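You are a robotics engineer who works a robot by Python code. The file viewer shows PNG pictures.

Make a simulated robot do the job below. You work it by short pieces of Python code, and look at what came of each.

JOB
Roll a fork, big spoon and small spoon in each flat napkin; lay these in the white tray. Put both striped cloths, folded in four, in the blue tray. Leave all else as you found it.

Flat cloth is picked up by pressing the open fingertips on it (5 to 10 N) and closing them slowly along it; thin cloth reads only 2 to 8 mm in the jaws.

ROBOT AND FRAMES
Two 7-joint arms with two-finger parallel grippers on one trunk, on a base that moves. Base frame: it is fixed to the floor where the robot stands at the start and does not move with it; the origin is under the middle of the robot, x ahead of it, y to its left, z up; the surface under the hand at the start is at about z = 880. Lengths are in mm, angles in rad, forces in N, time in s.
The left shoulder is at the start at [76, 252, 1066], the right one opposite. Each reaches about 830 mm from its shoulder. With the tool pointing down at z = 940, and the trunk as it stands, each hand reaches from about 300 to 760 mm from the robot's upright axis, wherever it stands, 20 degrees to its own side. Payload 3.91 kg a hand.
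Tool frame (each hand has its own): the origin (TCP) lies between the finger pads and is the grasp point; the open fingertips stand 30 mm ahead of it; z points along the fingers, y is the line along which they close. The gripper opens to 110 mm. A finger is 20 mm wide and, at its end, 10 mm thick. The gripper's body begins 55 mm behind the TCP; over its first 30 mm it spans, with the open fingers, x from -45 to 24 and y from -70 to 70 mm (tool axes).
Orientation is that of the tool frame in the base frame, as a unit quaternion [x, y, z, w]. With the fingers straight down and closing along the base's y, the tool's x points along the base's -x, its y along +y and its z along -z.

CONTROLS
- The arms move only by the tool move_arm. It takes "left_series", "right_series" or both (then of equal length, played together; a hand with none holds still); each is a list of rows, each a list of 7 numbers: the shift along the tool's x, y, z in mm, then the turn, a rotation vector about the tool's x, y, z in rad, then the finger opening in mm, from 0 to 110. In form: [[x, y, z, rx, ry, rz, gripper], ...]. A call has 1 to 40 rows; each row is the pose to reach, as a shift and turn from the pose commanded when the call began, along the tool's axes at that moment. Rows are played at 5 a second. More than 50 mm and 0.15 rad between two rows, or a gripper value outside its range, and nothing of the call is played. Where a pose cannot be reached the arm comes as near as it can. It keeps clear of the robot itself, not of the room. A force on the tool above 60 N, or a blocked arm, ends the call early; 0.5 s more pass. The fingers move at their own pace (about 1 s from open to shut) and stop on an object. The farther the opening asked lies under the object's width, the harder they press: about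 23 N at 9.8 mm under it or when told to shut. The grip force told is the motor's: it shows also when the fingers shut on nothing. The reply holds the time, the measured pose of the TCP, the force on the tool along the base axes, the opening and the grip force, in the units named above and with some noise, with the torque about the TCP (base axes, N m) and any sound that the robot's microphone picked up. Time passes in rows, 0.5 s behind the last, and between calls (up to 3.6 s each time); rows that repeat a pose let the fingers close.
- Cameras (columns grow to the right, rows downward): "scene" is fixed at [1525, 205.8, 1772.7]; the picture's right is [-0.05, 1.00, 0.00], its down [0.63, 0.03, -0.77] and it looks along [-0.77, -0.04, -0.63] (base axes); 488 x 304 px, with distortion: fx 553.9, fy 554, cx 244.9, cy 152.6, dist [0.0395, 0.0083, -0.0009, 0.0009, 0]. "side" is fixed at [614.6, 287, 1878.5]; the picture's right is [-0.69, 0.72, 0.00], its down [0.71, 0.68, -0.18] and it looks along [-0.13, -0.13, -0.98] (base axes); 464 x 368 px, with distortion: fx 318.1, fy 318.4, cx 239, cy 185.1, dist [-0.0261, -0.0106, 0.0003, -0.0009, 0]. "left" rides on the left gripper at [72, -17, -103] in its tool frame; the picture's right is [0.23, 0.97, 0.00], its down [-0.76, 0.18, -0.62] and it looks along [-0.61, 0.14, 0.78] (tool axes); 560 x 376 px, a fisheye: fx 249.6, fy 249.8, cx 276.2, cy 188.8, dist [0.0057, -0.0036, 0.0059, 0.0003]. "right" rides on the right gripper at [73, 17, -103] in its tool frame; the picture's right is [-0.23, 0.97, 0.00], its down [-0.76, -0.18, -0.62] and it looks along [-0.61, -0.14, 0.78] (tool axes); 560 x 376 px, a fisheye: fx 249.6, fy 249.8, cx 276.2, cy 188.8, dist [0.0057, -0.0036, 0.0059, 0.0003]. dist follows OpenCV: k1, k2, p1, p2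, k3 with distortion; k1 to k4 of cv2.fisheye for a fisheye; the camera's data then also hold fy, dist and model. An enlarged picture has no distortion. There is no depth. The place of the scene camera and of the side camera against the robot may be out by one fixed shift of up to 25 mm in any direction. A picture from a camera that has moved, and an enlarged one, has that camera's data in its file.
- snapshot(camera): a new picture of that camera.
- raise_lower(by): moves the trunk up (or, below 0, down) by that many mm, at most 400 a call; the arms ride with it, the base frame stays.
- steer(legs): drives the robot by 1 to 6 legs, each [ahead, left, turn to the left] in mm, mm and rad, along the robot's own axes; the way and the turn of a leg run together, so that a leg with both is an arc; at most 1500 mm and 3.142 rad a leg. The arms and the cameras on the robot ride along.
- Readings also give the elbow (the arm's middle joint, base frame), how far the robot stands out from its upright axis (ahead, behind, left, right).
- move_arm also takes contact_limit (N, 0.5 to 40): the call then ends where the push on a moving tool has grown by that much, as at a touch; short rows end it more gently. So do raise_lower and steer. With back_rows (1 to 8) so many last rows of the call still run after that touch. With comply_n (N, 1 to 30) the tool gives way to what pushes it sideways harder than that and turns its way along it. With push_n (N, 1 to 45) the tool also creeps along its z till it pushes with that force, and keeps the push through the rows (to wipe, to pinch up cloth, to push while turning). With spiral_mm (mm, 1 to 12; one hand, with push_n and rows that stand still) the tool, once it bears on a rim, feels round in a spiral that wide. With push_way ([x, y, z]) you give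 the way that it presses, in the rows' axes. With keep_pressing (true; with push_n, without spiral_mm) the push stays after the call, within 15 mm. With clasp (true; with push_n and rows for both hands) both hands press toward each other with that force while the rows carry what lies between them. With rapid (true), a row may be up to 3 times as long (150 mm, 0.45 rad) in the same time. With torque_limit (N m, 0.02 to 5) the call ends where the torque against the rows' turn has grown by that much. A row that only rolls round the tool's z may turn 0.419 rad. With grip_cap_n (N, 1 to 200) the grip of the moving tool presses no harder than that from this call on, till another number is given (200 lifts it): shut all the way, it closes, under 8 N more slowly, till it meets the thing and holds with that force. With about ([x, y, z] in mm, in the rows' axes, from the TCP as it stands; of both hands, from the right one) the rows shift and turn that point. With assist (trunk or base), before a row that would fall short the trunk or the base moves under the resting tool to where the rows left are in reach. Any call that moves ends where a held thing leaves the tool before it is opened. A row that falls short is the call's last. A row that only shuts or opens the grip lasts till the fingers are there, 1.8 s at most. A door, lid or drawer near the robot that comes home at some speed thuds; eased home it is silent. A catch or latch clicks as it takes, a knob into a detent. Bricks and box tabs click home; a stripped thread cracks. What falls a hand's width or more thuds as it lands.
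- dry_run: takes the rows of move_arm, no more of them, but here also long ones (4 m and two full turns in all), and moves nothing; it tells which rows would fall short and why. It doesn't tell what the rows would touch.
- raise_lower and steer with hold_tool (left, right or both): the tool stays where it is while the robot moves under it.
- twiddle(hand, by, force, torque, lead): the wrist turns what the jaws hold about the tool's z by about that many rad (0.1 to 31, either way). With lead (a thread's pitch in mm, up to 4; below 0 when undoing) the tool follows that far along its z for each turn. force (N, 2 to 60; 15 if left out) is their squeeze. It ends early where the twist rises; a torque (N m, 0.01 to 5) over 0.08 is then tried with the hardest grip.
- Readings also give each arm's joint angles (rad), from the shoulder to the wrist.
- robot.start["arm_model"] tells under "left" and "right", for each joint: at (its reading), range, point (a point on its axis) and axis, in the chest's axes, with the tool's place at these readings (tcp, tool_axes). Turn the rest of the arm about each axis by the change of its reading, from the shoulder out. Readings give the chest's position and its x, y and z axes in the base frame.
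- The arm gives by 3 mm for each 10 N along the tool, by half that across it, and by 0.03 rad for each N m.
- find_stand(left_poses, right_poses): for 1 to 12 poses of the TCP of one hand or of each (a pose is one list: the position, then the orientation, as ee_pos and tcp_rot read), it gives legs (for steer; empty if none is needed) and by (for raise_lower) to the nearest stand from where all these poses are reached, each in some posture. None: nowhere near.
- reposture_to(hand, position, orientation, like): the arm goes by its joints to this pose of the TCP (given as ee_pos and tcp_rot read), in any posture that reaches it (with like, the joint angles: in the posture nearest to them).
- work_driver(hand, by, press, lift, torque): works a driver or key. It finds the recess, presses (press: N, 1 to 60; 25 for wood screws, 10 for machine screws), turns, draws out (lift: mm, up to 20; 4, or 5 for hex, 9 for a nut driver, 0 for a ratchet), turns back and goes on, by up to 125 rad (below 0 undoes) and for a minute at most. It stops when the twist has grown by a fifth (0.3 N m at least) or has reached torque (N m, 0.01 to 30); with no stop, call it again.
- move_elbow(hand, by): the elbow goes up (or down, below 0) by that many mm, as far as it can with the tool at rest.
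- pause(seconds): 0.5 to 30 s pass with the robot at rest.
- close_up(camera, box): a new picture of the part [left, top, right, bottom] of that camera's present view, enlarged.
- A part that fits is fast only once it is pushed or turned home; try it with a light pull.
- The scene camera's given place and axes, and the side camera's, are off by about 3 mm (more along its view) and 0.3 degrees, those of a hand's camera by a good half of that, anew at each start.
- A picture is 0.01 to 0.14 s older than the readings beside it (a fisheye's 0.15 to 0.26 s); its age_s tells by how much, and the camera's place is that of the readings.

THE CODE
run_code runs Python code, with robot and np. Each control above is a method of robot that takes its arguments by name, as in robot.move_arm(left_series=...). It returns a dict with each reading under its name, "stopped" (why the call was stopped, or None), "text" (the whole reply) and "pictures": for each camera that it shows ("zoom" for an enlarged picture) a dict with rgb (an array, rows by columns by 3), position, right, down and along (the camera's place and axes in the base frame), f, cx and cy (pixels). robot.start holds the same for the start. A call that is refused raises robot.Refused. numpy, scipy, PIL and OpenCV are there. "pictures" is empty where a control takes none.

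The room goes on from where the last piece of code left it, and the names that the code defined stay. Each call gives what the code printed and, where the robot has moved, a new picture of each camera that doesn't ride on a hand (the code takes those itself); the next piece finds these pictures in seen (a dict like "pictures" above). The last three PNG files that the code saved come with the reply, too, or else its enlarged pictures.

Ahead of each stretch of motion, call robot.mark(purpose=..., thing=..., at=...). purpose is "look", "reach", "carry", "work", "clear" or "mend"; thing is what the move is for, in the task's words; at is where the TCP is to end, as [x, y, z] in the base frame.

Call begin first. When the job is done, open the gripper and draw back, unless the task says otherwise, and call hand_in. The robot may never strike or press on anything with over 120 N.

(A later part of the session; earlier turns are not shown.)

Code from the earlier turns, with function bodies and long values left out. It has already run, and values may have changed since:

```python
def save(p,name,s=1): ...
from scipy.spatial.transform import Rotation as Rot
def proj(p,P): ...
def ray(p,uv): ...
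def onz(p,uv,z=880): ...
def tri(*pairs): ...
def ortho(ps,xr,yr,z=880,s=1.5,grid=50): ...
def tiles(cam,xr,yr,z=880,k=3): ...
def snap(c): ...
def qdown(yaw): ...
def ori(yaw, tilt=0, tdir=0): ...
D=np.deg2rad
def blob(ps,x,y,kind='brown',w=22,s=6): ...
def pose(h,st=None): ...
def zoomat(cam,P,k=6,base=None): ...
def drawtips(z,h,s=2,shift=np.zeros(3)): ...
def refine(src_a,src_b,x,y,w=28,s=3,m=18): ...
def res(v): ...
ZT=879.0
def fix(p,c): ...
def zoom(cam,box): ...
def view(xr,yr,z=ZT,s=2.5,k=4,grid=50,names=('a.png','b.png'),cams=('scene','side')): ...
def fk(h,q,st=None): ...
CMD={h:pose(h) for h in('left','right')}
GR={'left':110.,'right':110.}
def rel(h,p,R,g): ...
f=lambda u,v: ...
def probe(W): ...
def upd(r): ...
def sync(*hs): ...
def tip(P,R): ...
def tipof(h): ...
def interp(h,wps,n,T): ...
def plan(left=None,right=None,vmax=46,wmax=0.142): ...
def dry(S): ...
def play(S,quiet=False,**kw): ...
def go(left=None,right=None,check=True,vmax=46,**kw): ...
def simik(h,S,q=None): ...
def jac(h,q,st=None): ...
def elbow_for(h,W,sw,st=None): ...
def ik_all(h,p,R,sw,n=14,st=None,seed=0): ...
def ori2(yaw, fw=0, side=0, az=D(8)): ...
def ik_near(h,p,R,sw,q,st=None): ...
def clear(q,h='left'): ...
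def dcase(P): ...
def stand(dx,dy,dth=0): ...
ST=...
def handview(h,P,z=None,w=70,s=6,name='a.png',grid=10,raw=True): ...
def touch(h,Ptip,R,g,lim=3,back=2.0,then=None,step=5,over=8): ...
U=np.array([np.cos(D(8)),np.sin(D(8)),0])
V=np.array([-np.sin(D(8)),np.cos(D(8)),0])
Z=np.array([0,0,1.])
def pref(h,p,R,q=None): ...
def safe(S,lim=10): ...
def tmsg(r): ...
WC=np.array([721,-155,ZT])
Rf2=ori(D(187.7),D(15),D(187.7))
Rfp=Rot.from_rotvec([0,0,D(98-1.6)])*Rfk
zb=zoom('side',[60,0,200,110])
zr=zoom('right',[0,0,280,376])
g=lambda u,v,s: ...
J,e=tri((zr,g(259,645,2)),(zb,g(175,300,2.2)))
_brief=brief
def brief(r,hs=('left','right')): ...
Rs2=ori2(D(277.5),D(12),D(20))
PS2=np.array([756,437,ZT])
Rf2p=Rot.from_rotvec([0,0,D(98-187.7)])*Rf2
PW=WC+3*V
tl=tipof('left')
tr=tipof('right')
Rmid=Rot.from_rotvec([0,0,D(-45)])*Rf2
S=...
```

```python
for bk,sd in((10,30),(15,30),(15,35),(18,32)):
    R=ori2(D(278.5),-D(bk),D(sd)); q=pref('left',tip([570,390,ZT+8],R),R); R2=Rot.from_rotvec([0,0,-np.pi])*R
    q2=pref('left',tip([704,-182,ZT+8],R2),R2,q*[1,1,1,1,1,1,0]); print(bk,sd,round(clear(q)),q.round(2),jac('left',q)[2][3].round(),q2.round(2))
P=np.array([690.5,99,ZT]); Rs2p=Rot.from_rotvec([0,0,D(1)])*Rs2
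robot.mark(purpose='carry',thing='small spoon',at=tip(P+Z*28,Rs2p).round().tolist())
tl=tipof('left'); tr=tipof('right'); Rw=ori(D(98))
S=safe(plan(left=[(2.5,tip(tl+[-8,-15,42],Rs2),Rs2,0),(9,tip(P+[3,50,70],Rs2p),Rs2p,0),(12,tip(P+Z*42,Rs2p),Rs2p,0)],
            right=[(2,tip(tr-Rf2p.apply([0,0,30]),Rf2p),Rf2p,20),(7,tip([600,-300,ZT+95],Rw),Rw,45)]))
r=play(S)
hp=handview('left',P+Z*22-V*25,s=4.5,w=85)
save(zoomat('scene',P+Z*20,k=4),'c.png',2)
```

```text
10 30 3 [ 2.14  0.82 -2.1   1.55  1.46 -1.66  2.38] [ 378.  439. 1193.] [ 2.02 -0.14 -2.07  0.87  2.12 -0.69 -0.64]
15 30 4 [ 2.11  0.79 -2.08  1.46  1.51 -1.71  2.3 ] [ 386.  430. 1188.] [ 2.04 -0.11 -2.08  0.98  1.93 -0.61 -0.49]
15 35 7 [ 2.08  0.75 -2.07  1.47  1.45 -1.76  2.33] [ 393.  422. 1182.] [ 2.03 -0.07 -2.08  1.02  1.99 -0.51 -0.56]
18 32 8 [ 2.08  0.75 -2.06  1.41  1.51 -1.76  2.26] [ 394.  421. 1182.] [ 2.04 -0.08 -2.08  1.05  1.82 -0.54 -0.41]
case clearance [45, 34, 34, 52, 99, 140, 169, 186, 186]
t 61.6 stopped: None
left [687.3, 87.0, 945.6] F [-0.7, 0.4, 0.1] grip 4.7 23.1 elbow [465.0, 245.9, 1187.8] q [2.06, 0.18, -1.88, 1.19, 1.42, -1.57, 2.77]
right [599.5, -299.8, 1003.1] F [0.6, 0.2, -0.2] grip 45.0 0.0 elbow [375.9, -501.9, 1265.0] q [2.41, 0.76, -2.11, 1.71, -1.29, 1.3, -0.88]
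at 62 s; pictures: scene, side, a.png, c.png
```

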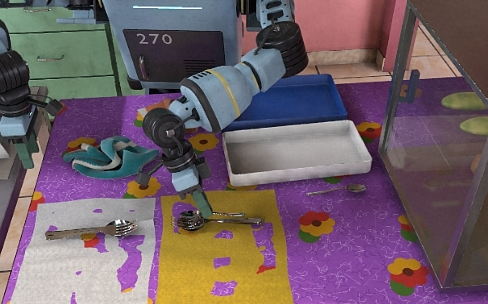

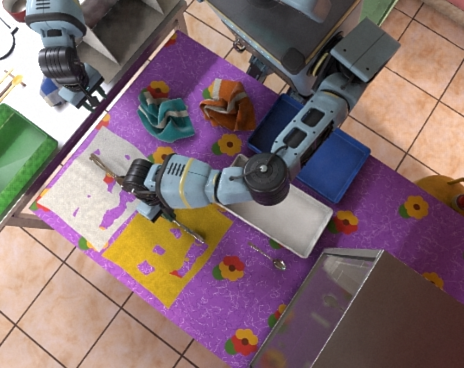

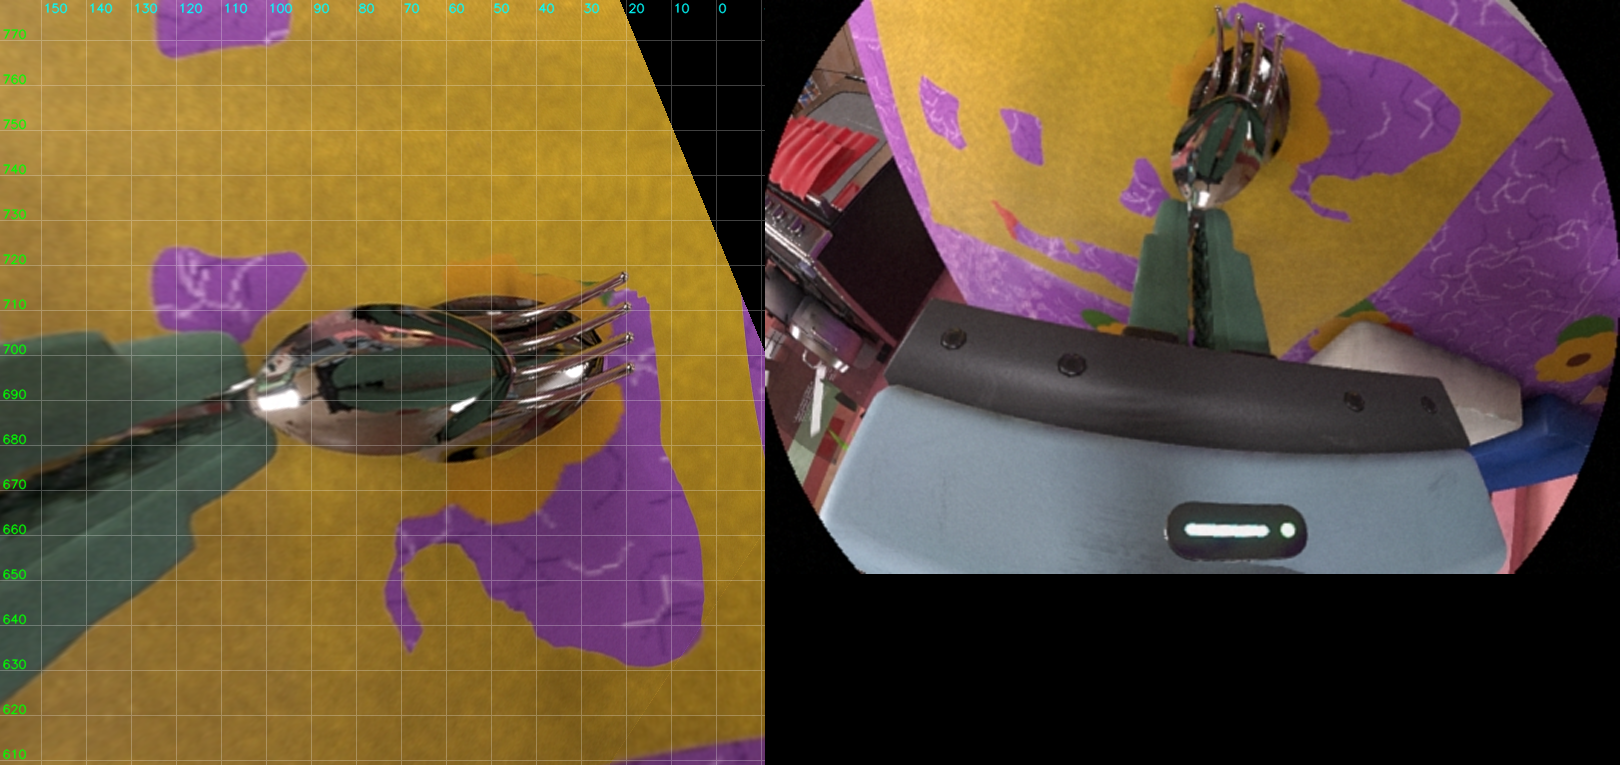

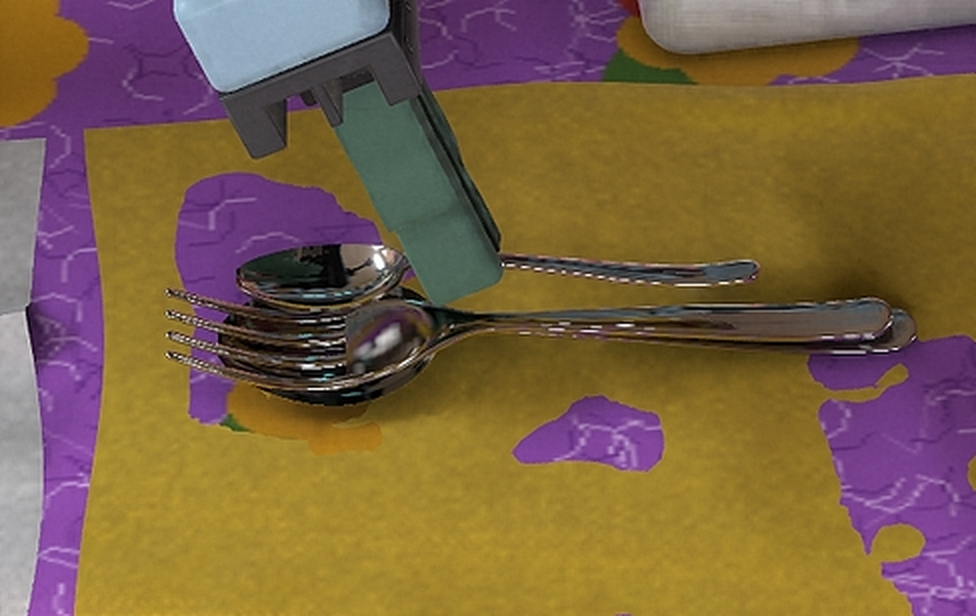

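```python
r=touch('left',[689.5,99,ZT+26],Rs2p,0,lim=1.2,back=0.3,then=15,step=4,over=8)
hp=handview('left',P+Z*22-V*25,s=4.5,w=85)
save(zoomat('scene',P+Z*20,k=4),'c.png',2)
```

```text
t 64.2 stopped: None
left [686.6, 87.8, 930.9] F [-0.5, 0.2, 0.3] grip 14.6 0.1 elbow [465.0, 246.0, 1179.0] q [2.04, 0.18, -1.88, 1.18, 1.4, -1.55, 2.78]
   MSG ['a touch in row 7; it went on from row 8']
tip [691.   99.  903.4]
at 64 s; pictures: scene, side, a.png, c.png
```

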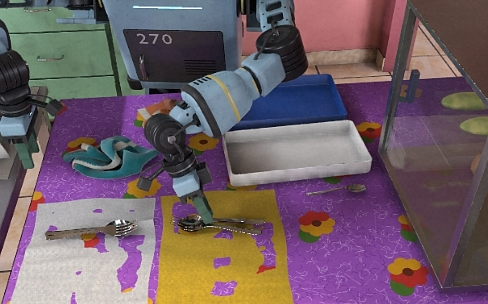

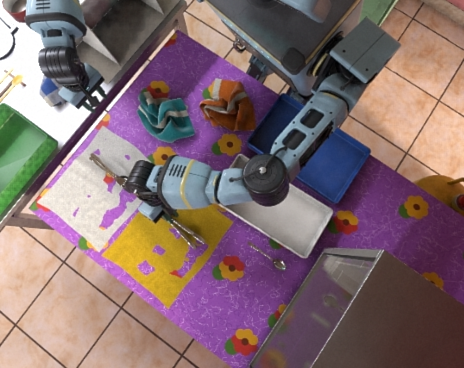

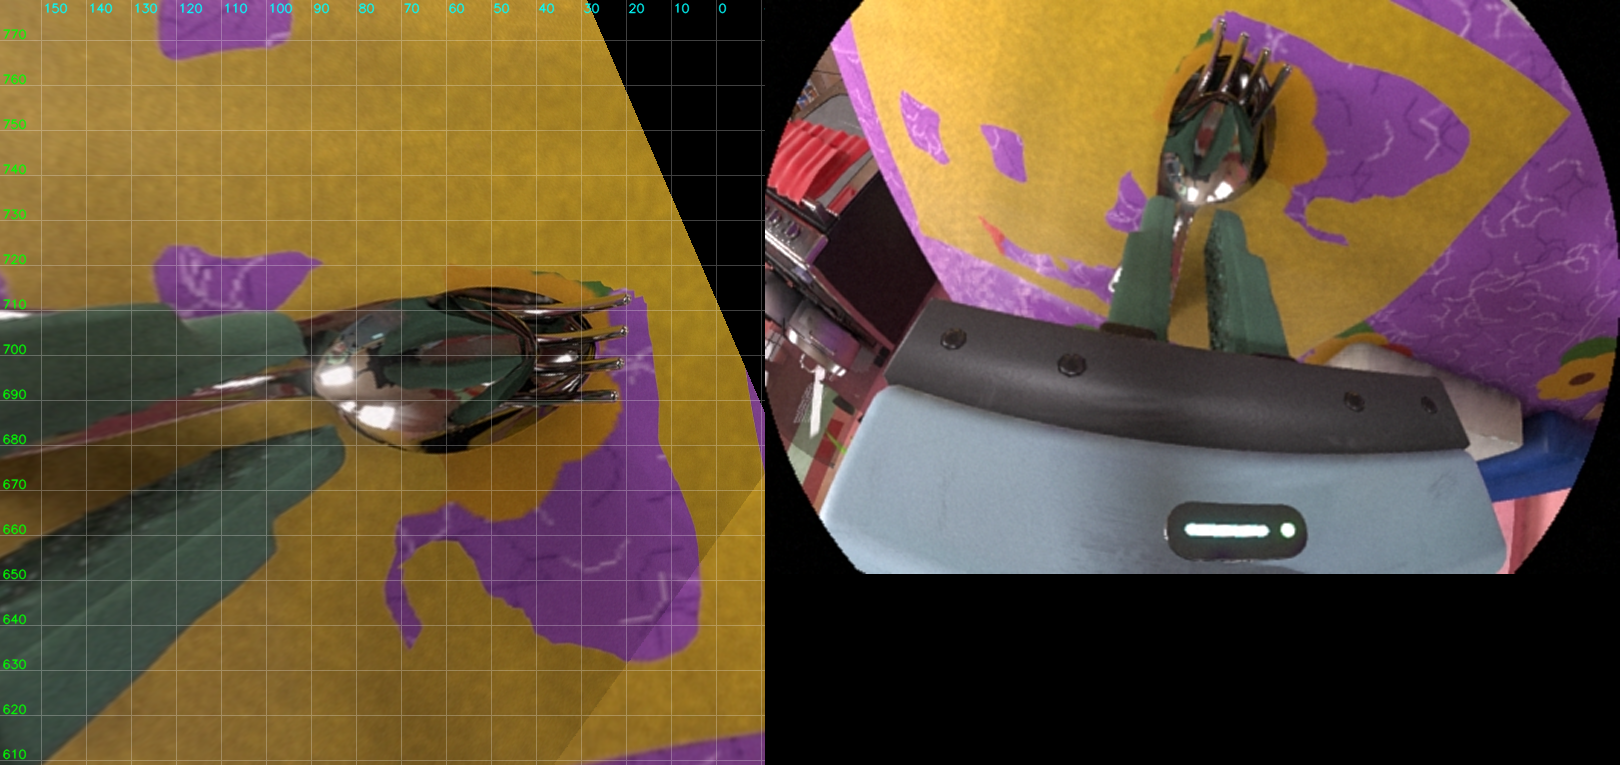

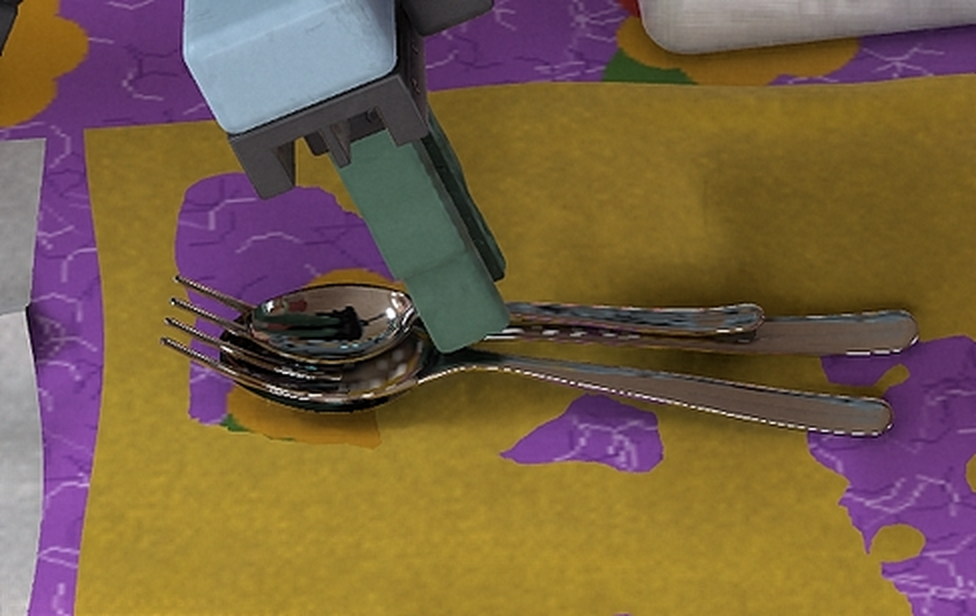

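```python
keep=ST
for stn in((0,0,0),(20,15,10),(15,0,10),(0,0,10)):
    ST=stand(stn[0],stn[1],D(stn[2])); row=[]
    for P,bk,sd in(([570,390,ZT+8],15,30),([576,350,ZT+6],0,30),([576,350,ZT+6],5,30),([575,362,ZT+6],8,32)):
        R=ori2(D(278.5),-D(bk),D(sd)); q=pref('left',tip(P,R),R); row.append((round(clear(q)),jac('left',q)[2][3].round().tolist()))
    print(stn,row); ST=keep
```

```text
(0, 0, 0) [(4, [386.0, 430.0, 1188.0]), (4, [383.0, 432.0, 1200.0]), (6, [390.0, 425.0, 1196.0]), (7, [392.0, 423.0, 1191.0])]
(20, 15, 10) [(10, [381.0, 426.0, 1182.0]), (10, [378.0, 429.0, 1195.0]), (13, [384.0, 421.0, 1192.0]), (14, [386.0, 418.0, 1186.0])]
(15, 0, 10) [(24, [374.0, 414.0, 1181.0]), (23, [369.0, 419.0, 1194.0]), (26, [376.0, 411.0, 1190.0]), (27, [378.0, 408.0, 1185.0])]
(0, 0, 10) [(41, [371.0, 395.0, 1191.0]), (35, [361.0, 411.0, 1191.0]), (38, [367.0, 401.0, 1187.0]), (40, [370.0, 398.0, 1181.0])]
at 64 s; pictures: none, as the robot has not moved
```

```python
save(zoomat('side',[300,-30,ZT+15],k=6),'a.png',2.5)
save(zoomat('side',[480,-170,ZT+15],k=6),'b.png',2.5)
p=snap('right'); save(zoomat('right',[480,-190,ZT+15],k=2.2,base=p),'c.png',2.2)
```

```text
at 64 s; pictures: a.png, b.png, c.png
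```

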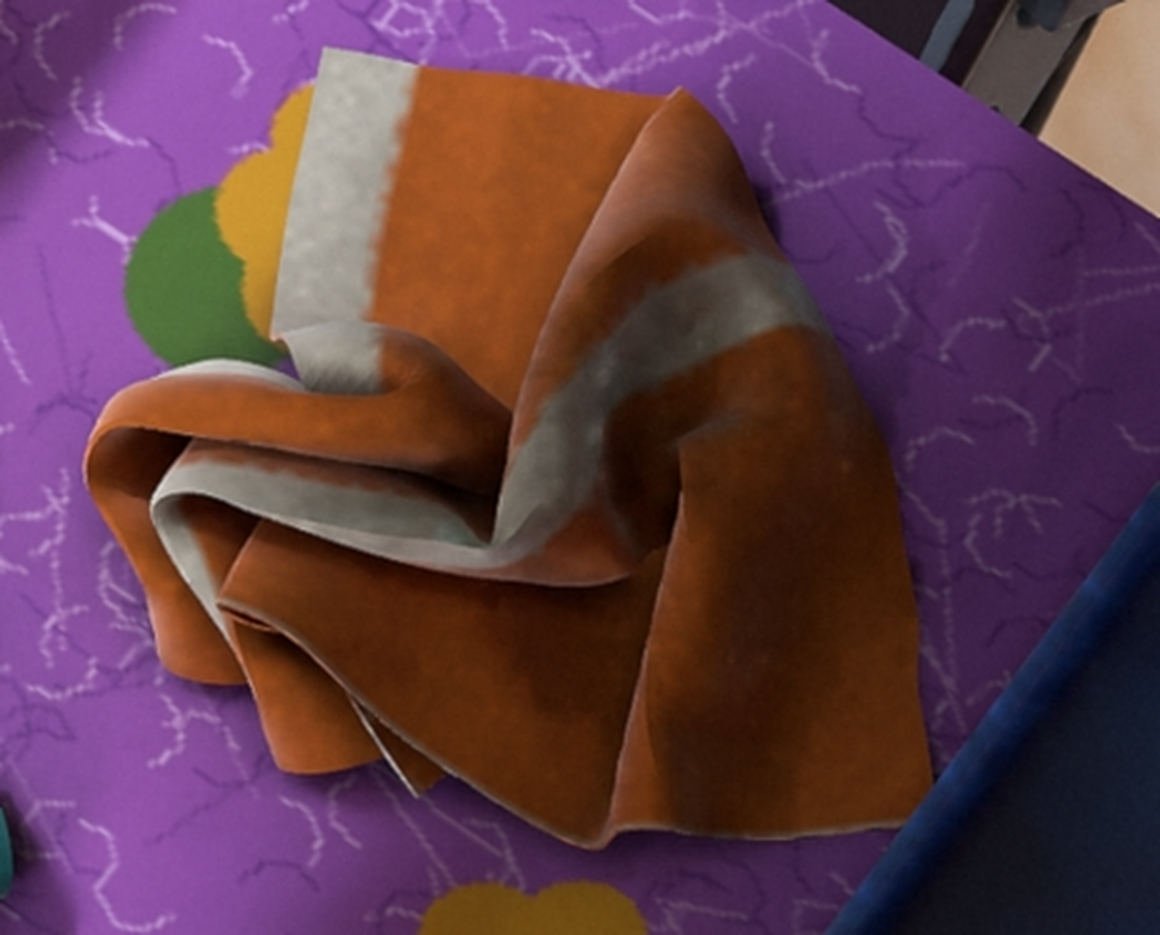

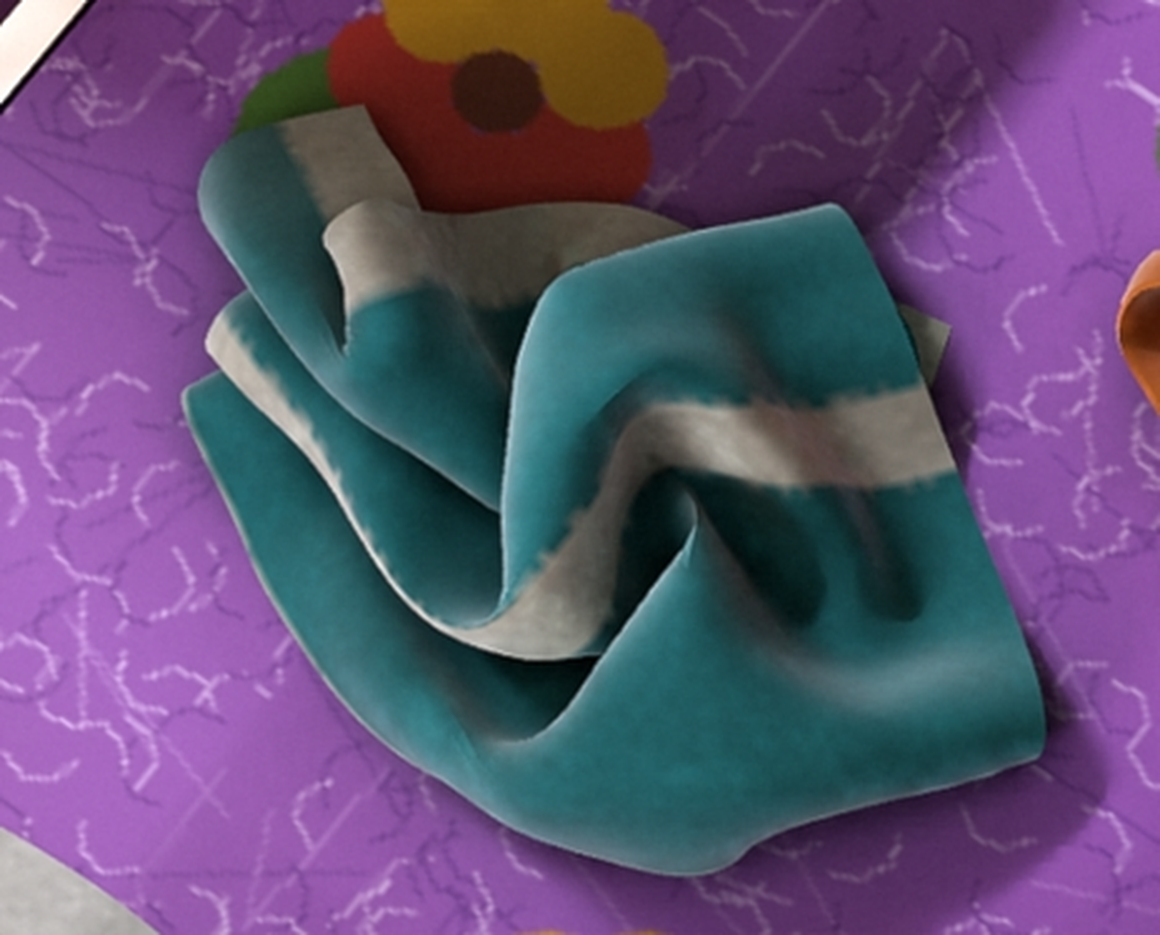

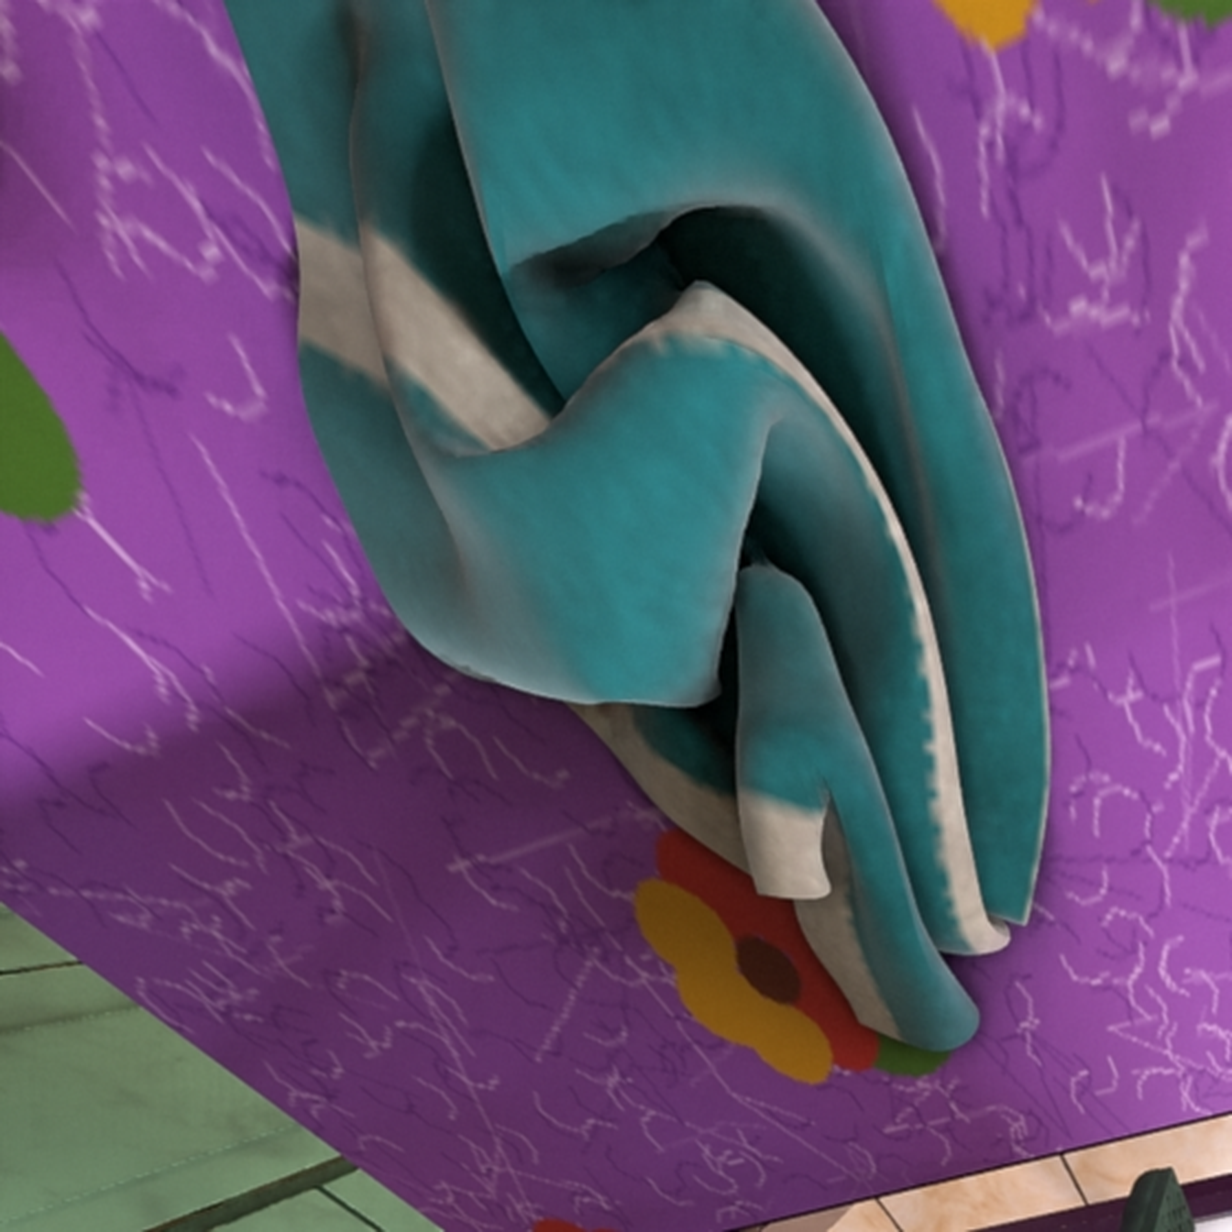

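```python
RL=ori(D(98)); RR=ori2(D(98),0,D(8))
EL=np.array([574.0,197,ZT]); ER=np.array([598.5,15,ZT])      # points on the near edge
PL=EL+U*37; PR=ER+U*34
robot.mark(purpose='reach',thing='yellow napkin, near edge',at=tip(PL,RL).round().tolist())
tl=tipof('left'); tr=tipof('right')
S=safe(plan(left=[(2,tip(tl-Rs2p.apply([0,0,30]),Rs2p),Rs2p,20),(5,tip([655,140,ZT+75],ori2(D(255),D(8),D(12))),ori2(D(255),D(8),D(12)),30),(14,tip(PL+[0,10,75],ori(D(170))),ori(D(170)),50),(23,tip(PL+Z*50,RL),RL,50)],
            right=[(10,tip([605,-230,ZT+95],RR),RR,50),(23,tip(PR+Z*45,RR),RR,50)]))
r=play(S)
r=upd(robot.steer(legs=[[8,0,0.175]],hold_tool='both')); brief(r); print(r['robot x, y, heading']); sync()
hp=handview('left',PL+Z*3,s=4.5,w=80); hp2=handview('right',PR-Z*5,s=4.5,w=80,name='b.png')
save(zoomat('scene',[640,110,ZT+30],k=3),'c.png',2)
```

```text
case clearance [190, 192, 154, 109, 85, 64, 38, 27, 21, 19, 19, 19, 19, 19, 20, 20, 20, 20]
Traceback (most recent call last):
  File "code44", line 7, in <module>
    S=safe(plan(left=[(2,tip(tl-Rs2p.apply([0,0,30]),Rs2p),Rs2p,20),(5,tip([655,140,ZT+75],ori2(D(255),D(8),D(12))),ori2(D(255),D(8),D(12)),30),(14,tip(PL+[0,10,75],ori(D(170))),ori(D(170)),50),(23,tip(PL+Z*50,RL),RL,50)],
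  File "code30", line 14, in safe
    t=dry(S); assert 'every row is in reach' in t,t
                     ^^^^^^^^^^^^^^^^^^^^^^^^^^^^
AssertionError: left hand would fall short: row 32, 33 (row 32: joint 6, 7 at its end (1 is at the shoulder); short by 1.0 mm and 2.81 rad; another posture of the arm reaches the last pose; with assist the robot looks for a place from which the rows are in reach)
at 64 s; pictures: scene, side
```

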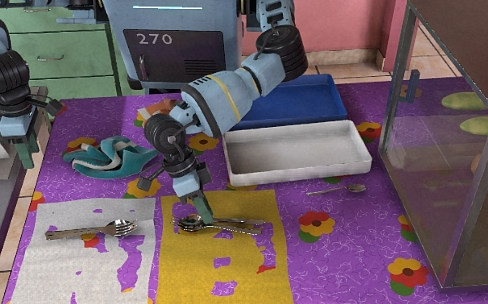

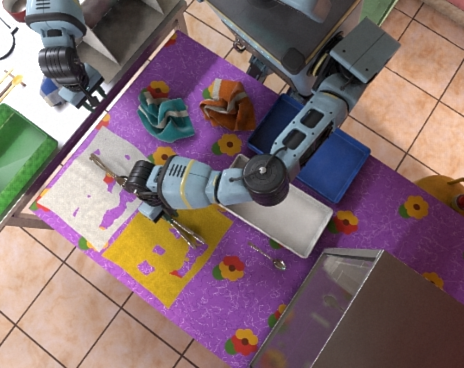

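```python
def series(h,s):
    out=[]; prev=np.zeros(3)
    for x in s:
        row=rel(h,*x); v=np.array(row[3:6]); a=np.linalg.norm(v)
        if a>1e-6:
            v2=v*(a-2*np.pi)/a
            if np.linalg.norm(v2-prev)<np.linalg.norm(v-prev): v=v2
        row[3:6]=[float(k) for k in v]; prev=v; out.append(row)
    return out
def dry(S):
    n=len(next(iter(S.values()))); idx=sorted(set(np.linspace(0,n-1,min(n,40)).round().astype(int)))
    return robot.dry_run(**{h+'_series':series(h,[s[i] for i in idx]) for h,s in S.items()})['text']
def play(S,quiet=False,**kw):
    n=len(next(iter(S.values()))); k=int(np.ceil(n/40)); m=int(np.ceil(n/k))
    for i in range(0,n,m):
        r=upd(robot.move_arm(**{h+'_series':series(h,s[i:i+m]) for h,s in S.items()},**kw))
        for h,s in S.items():
            x=s[i:i+m][-1]; GR[h]=x[2]; CMD[h]=(x[0],x[1])
            e=np.linalg.norm(pose(h)[0]-x[0])
            if r['stopped'] or 'push_n' in kw or e>6:
                CMD[h]=pose(h)
                if e>6 and not r['stopped'] and 'push_n' not in kw: print('  !! off by',round(e,1),h)
        if r['stopped']: break
    if not quiet: brief(r,list(S))
    return r
robot.mark(purpose='clear',thing='small spoon',at=[640,90,990])
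Rq=ori2(D(235),D(5),D(8))
S=safe(plan(left=[(2,tip(tl-Rs2p.apply([0,0,30]),Rs2p),Rs2p,20),(7,tip([645,95,ZT+85],Rq),Rq,35)]))
r=play(S)
robot.mark(purpose='reach',thing='yellow napkin, near edge',at=tip(PL,RL).round().tolist())
r=upd(robot.steer(legs=[[8,0,0.175]])); brief(r); print(r['robot x, y, heading']); sync()
S=safe(plan(left=[(9,tip(PL+[5,0,70],ori(D(165))),ori(D(165)),50),(18,tip(PL+Z*30,RL),RL,50)],
            right=[(12,tip(PR+[0,-30,65],RR),RR,50),(18,tip(PR+Z*20,RR),RR,50)]))
r=play(S)
hp=handview('left',PL+Z*3,s=4.5,w=80); hp2=handview('right',PR-Z*5,s=4.5,w=80,name='b.png')
save(zoomat('scene',[640,110,ZT+30],k=3),'c.png',2)
```

```text
case clearance [189, 192, 186, 168, 147, 133, 128, 128]
t 67.1 stopped: None
left [643.0, 90.5, 993.0] F [-0.4, 0.2, 0.3] grip 33.7 0.1 elbow [450.0, 311.1, 1207.0] q [2.11, 0.39, -1.74, 1.45, 1.57, -1.57, 2.02]
t 68.3 stopped: None
left [619.4, 185.2, 993.9] F [-0.5, 0.0, 0.5] grip 33.7 0.2 elbow [392.0, 370.0, 1208.0] q [2.11, 0.39, -1.74, 1.45, 1.57, -1.57, 2.03]
right [644.2, -205.9, 1003.2] F [0.2, -0.2, -0.1] grip 45.0 0.1 elbow [459.1, -443.1, 1265.0] q [2.41, 0.76, -2.11, 1.71, -1.29, 1.3, -0.88]
[85.4, -36.2, 0.176]
case clearance [75, 72, 67, 63, 59, 56, 55, 55, 54, 53, 52, 52, 52, 51, 51]
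t 74.2 stopped: None
left [610.6, 202.4, 938.8] F [-0.2, 0.0, 0.4] grip 48.6 0.1 elbow [377.0, 401.0, 1165.9] q [1.98, 0.49, -1.69, 1.47, 1.58, -1.45, -0.63]
right [633.1, 15.9, 928.1] F [0.2, 0.1, -0.1] grip 50.9 0.1 elbow [515.0, -274.9, 1217.9] q [2.16, 0.25, -2.02, 1.4, -1.24, 1.08, -0.5]
at 74 s; pictures: scene, side, a.png, b.png, c.png
```

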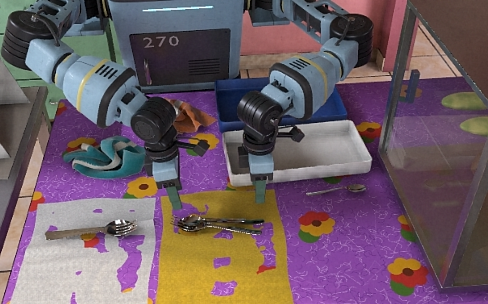

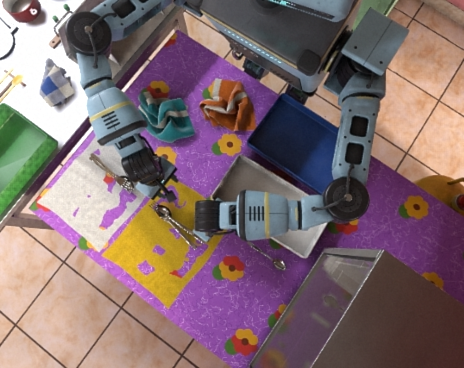

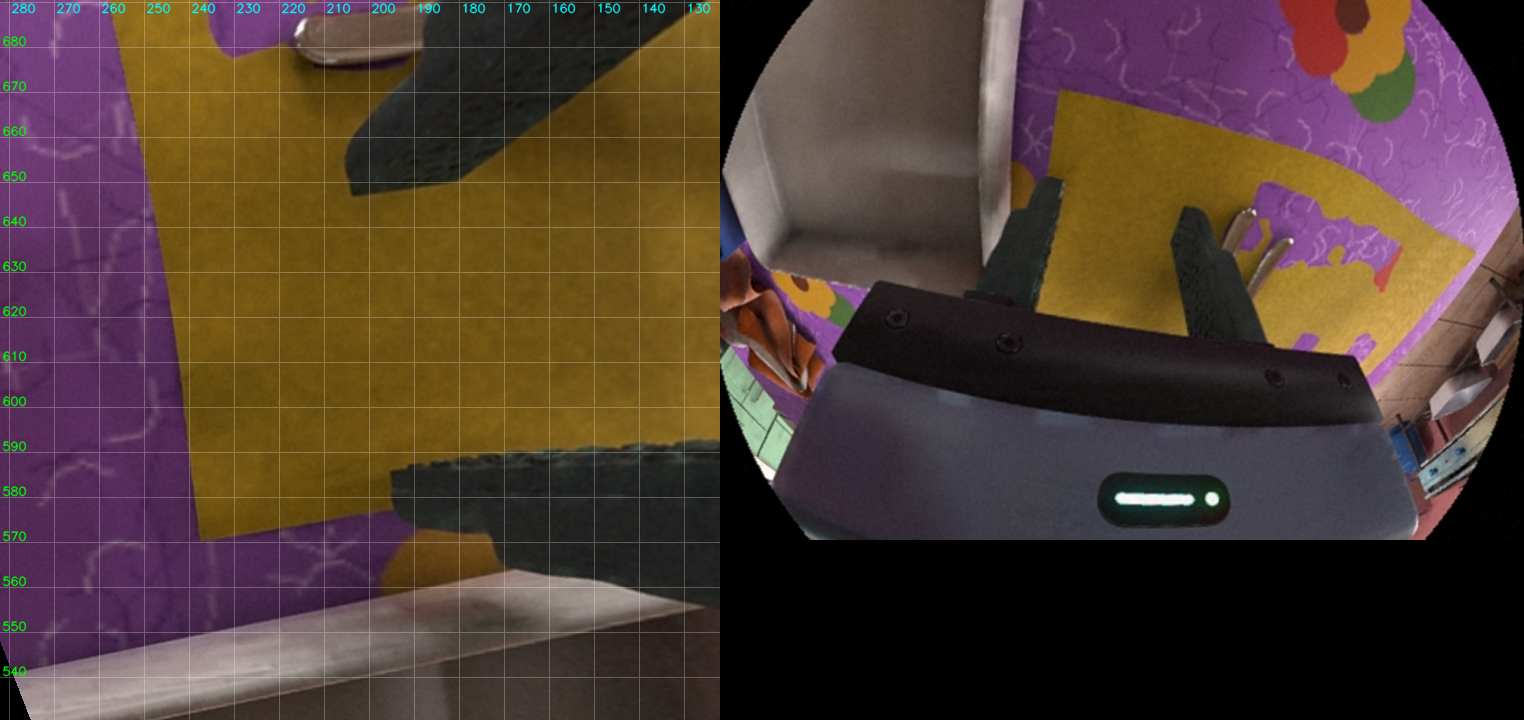

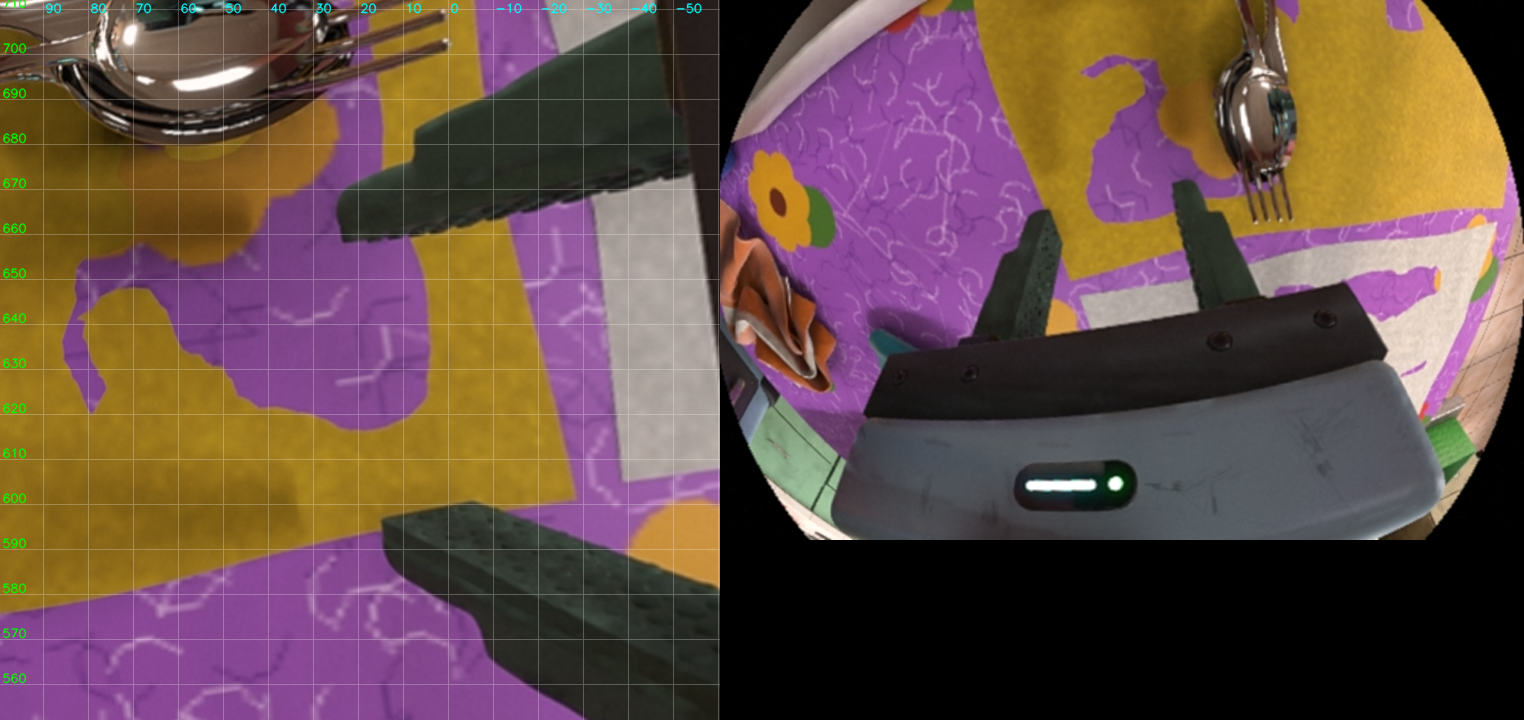

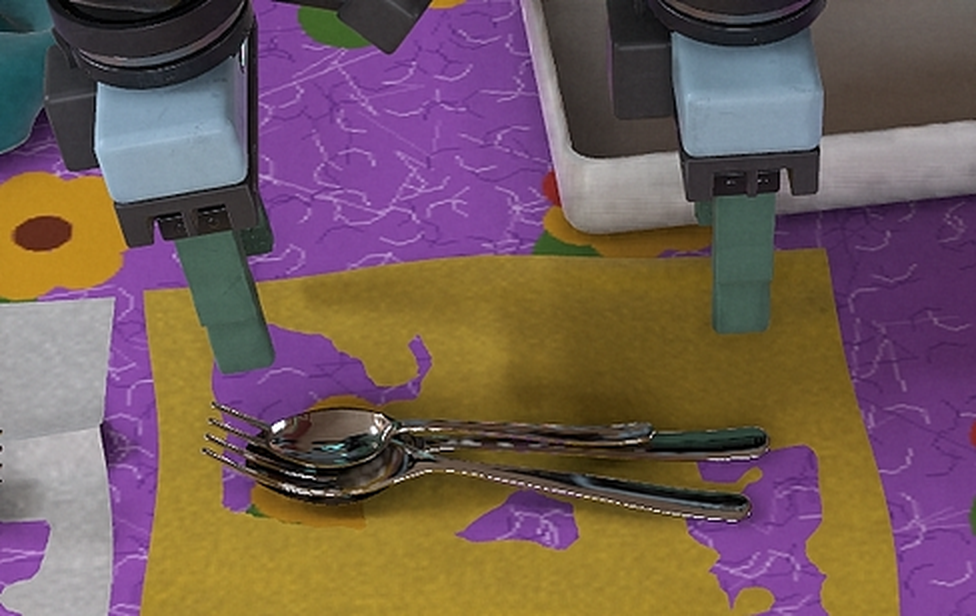

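```python
def pinch(shift=None,F=7,steps=8,hands=('left','right'),still=2):
    S={}
    for h in hands:
        p,R=CMD[h]; g0=GR[h]; d=np.zeros(3) if shift is None else np.asarray(shift[h],float)
        S[h]=[(p,R,g0)]*still+[(p+d*k/steps,R,float(g0*(1-k/steps))) for k in range(1,steps+1)]+[(p+d,R,0.)]*2
    r=play(S,push_n=F)
    for h in hands: CMD[h]=(pose(h)[0],S[h][-1][1]); print(h,'tip',tipof(h).round(1))
    return r
PR=PR-U*3
r=play(plan(left=[(4,tip(PL+Z*6,RL),RL,50)],right=[(4,tip(PR-Z*1,RR),RR,50)]))
robot.mark(purpose='work',thing='yellow napkin, near edge',at=tip(PL,RL).round().tolist())
r=pinch()
def both(name='a.png',s=1.5):
    save(np.hstack([snap('left')['rgb'],snap('right')['rgb']]),name,s)
both(); save(zoomat('scene',[640,110,ZT+30],k=3),'c.png',2)
```

```text
t 75.5 stopped: None
left [611.0, 203.0, 915.0] F [-0.3, 0.2, 0.6] grip 48.6 0.0 elbow [376.9, 399.0, 1153.0] q [1.93, 0.48, -1.7, 1.45, 1.55, -1.41, -0.63]
right [630.8, 15.9, 908.2] F [0.0, 0.0, 2.0] grip 51.1 0.4 elbow [517.0, -273.1, 1207.0] q [2.13, 0.24, -2.04, 1.4, -1.26, 1.05, -0.49]
t 92.5 stopped: None
left [610.4, 202.4, 913.6] F [0.2, -0.7, 6.3] grip 2.0 21.9 elbow [377.0, 399.0, 1150.1] q [1.93, 0.48, -1.69, 1.45, 1.54, -1.42, -0.63]
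right [629.9, 16.6, 907.8] F [-1.3, -0.4, 7.1] grip 7.4 3.4 elbow [516.9, -273.0, 1204.9] q [2.12, 0.24, -2.03, 1.4, -1.27, 1.06, -0.49]
   MSG ['left_mean force', 'right_mean force']
left tip [610.6 202.4 883.6]
right tip [629.3  20.8 878.1]
at 93 s; pictures: scene, side, a.png, c.png
```

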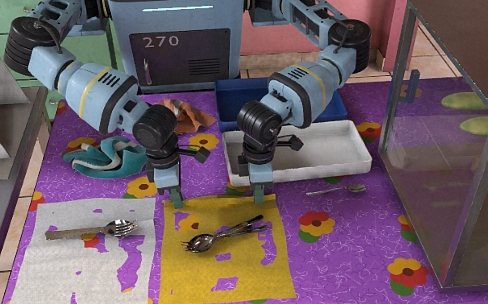

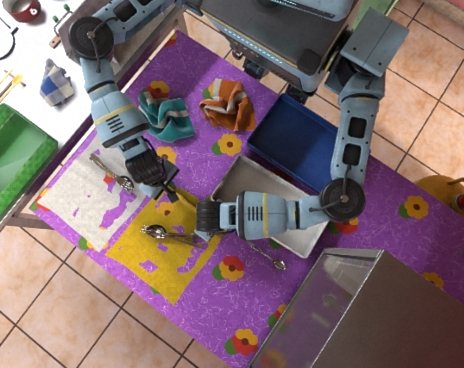

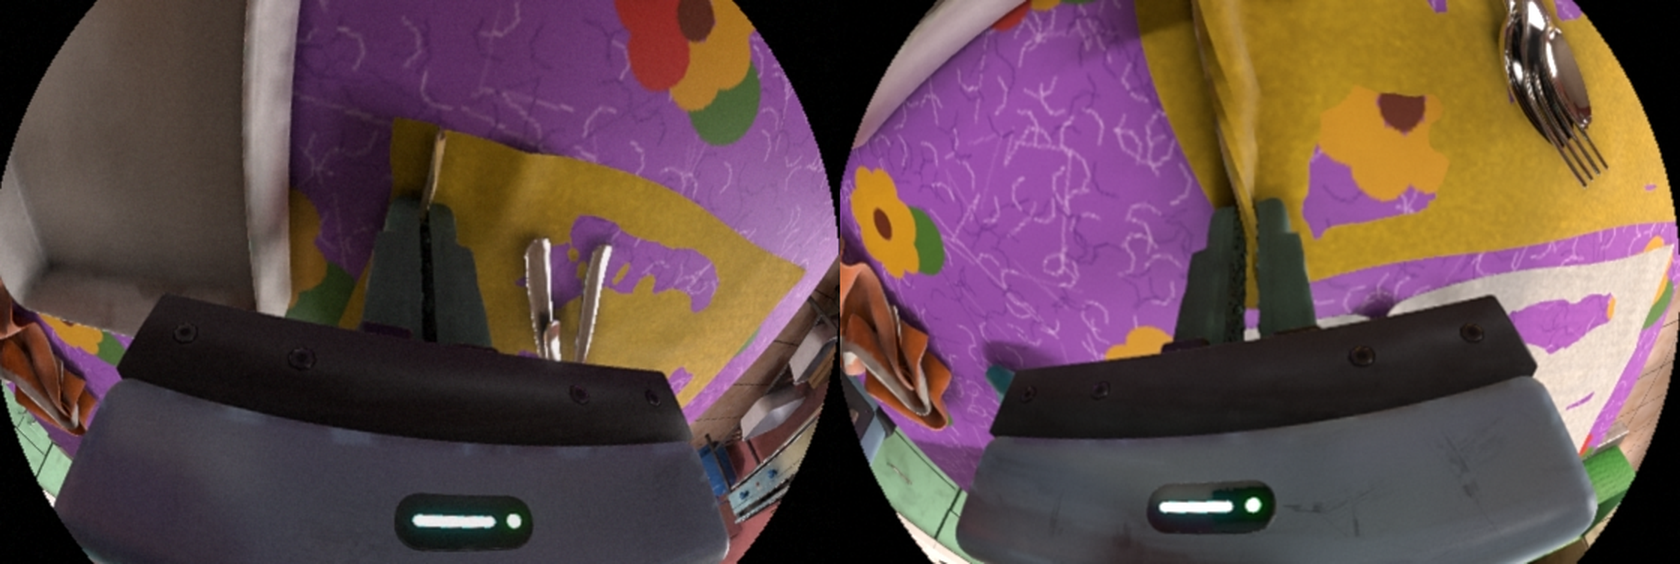

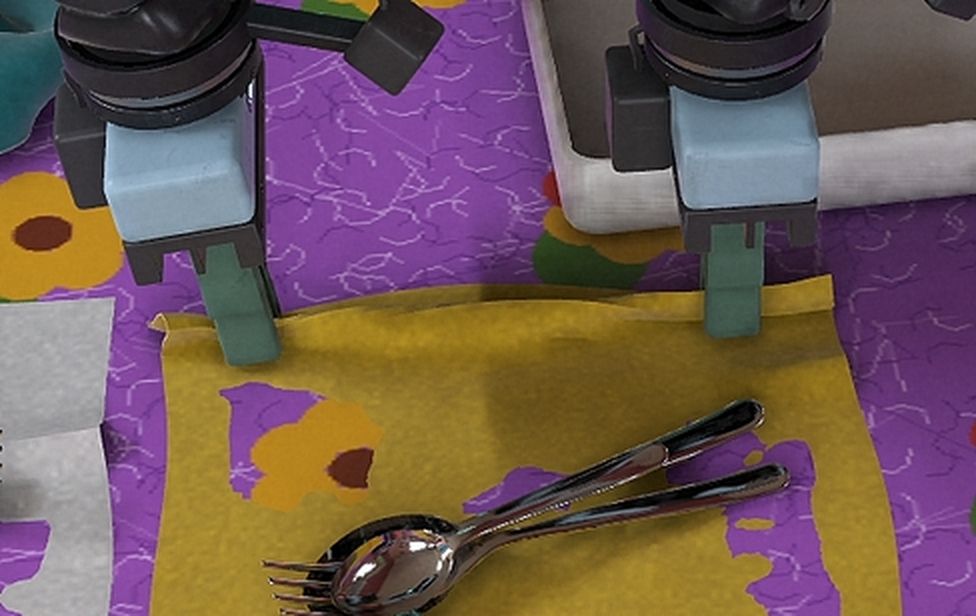

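```python
print(r['text'])
V8=view((560,960),(-300,300),s=2,k=4,grid=20,names=('a.png','b.png'))
```

```text
time_s: 92.5
left_ee_pos: [610.4, 202.4, 913.6]
left_tcp_rot: [0.654, 0.757, 0.002, 0.002]
left_wrist_force: [0.2, -0.7, 6.3]
left_mean force: [-0.62, -0.45, 6.87]
left_torque: [0.01, -0.03, 0.0]
left_grip_width: 2.0
left_grasp_force: 21.9
left_joint angles: [1.927, 0.483, -1.693, 1.452, 1.539, -1.415, -0.627]
left_elbow: [377.0, 399.0, 1150.1]
right_ee_pos: [629.9, 16.6, 907.8]
right_tcp_rot: [0.656, 0.752, 0.046, -0.054]
right_wrist_force: [-1.3, -0.4, 7.1]
right_mean force: [-0.53, -0.34, 6.94]
right_torque: [-0.11, 0.06, -0.01]
right_grip_width: 7.4
right_grasp_force: 3.4
right_joint angles: [2.124, 0.241, -2.03, 1.395, -1.267, 1.061, -0.489]
right_elbow: [516.9, -273.0, 1204.9]
left joints allow a turn about the tool's z of: [2.269, -3.665]
right joints allow a turn about the tool's z of: [3.665, -2.443]
trunk travel left (down, up): [-430.0, 84.0]
robot x, y, heading: [85.4, -36.1, 0.178]
stands out: [620.0, 280.0, 450.0, 380.0]
chest position: [121.6, -33.2, 1178.2]
chest axes: [[0.9043, 0.1605, -0.3957], [-0.1748, 0.9846, 0.0001], [0.3896, 0.069, 0.9184]]
at 93 s; pictures: a.png, b.png
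```

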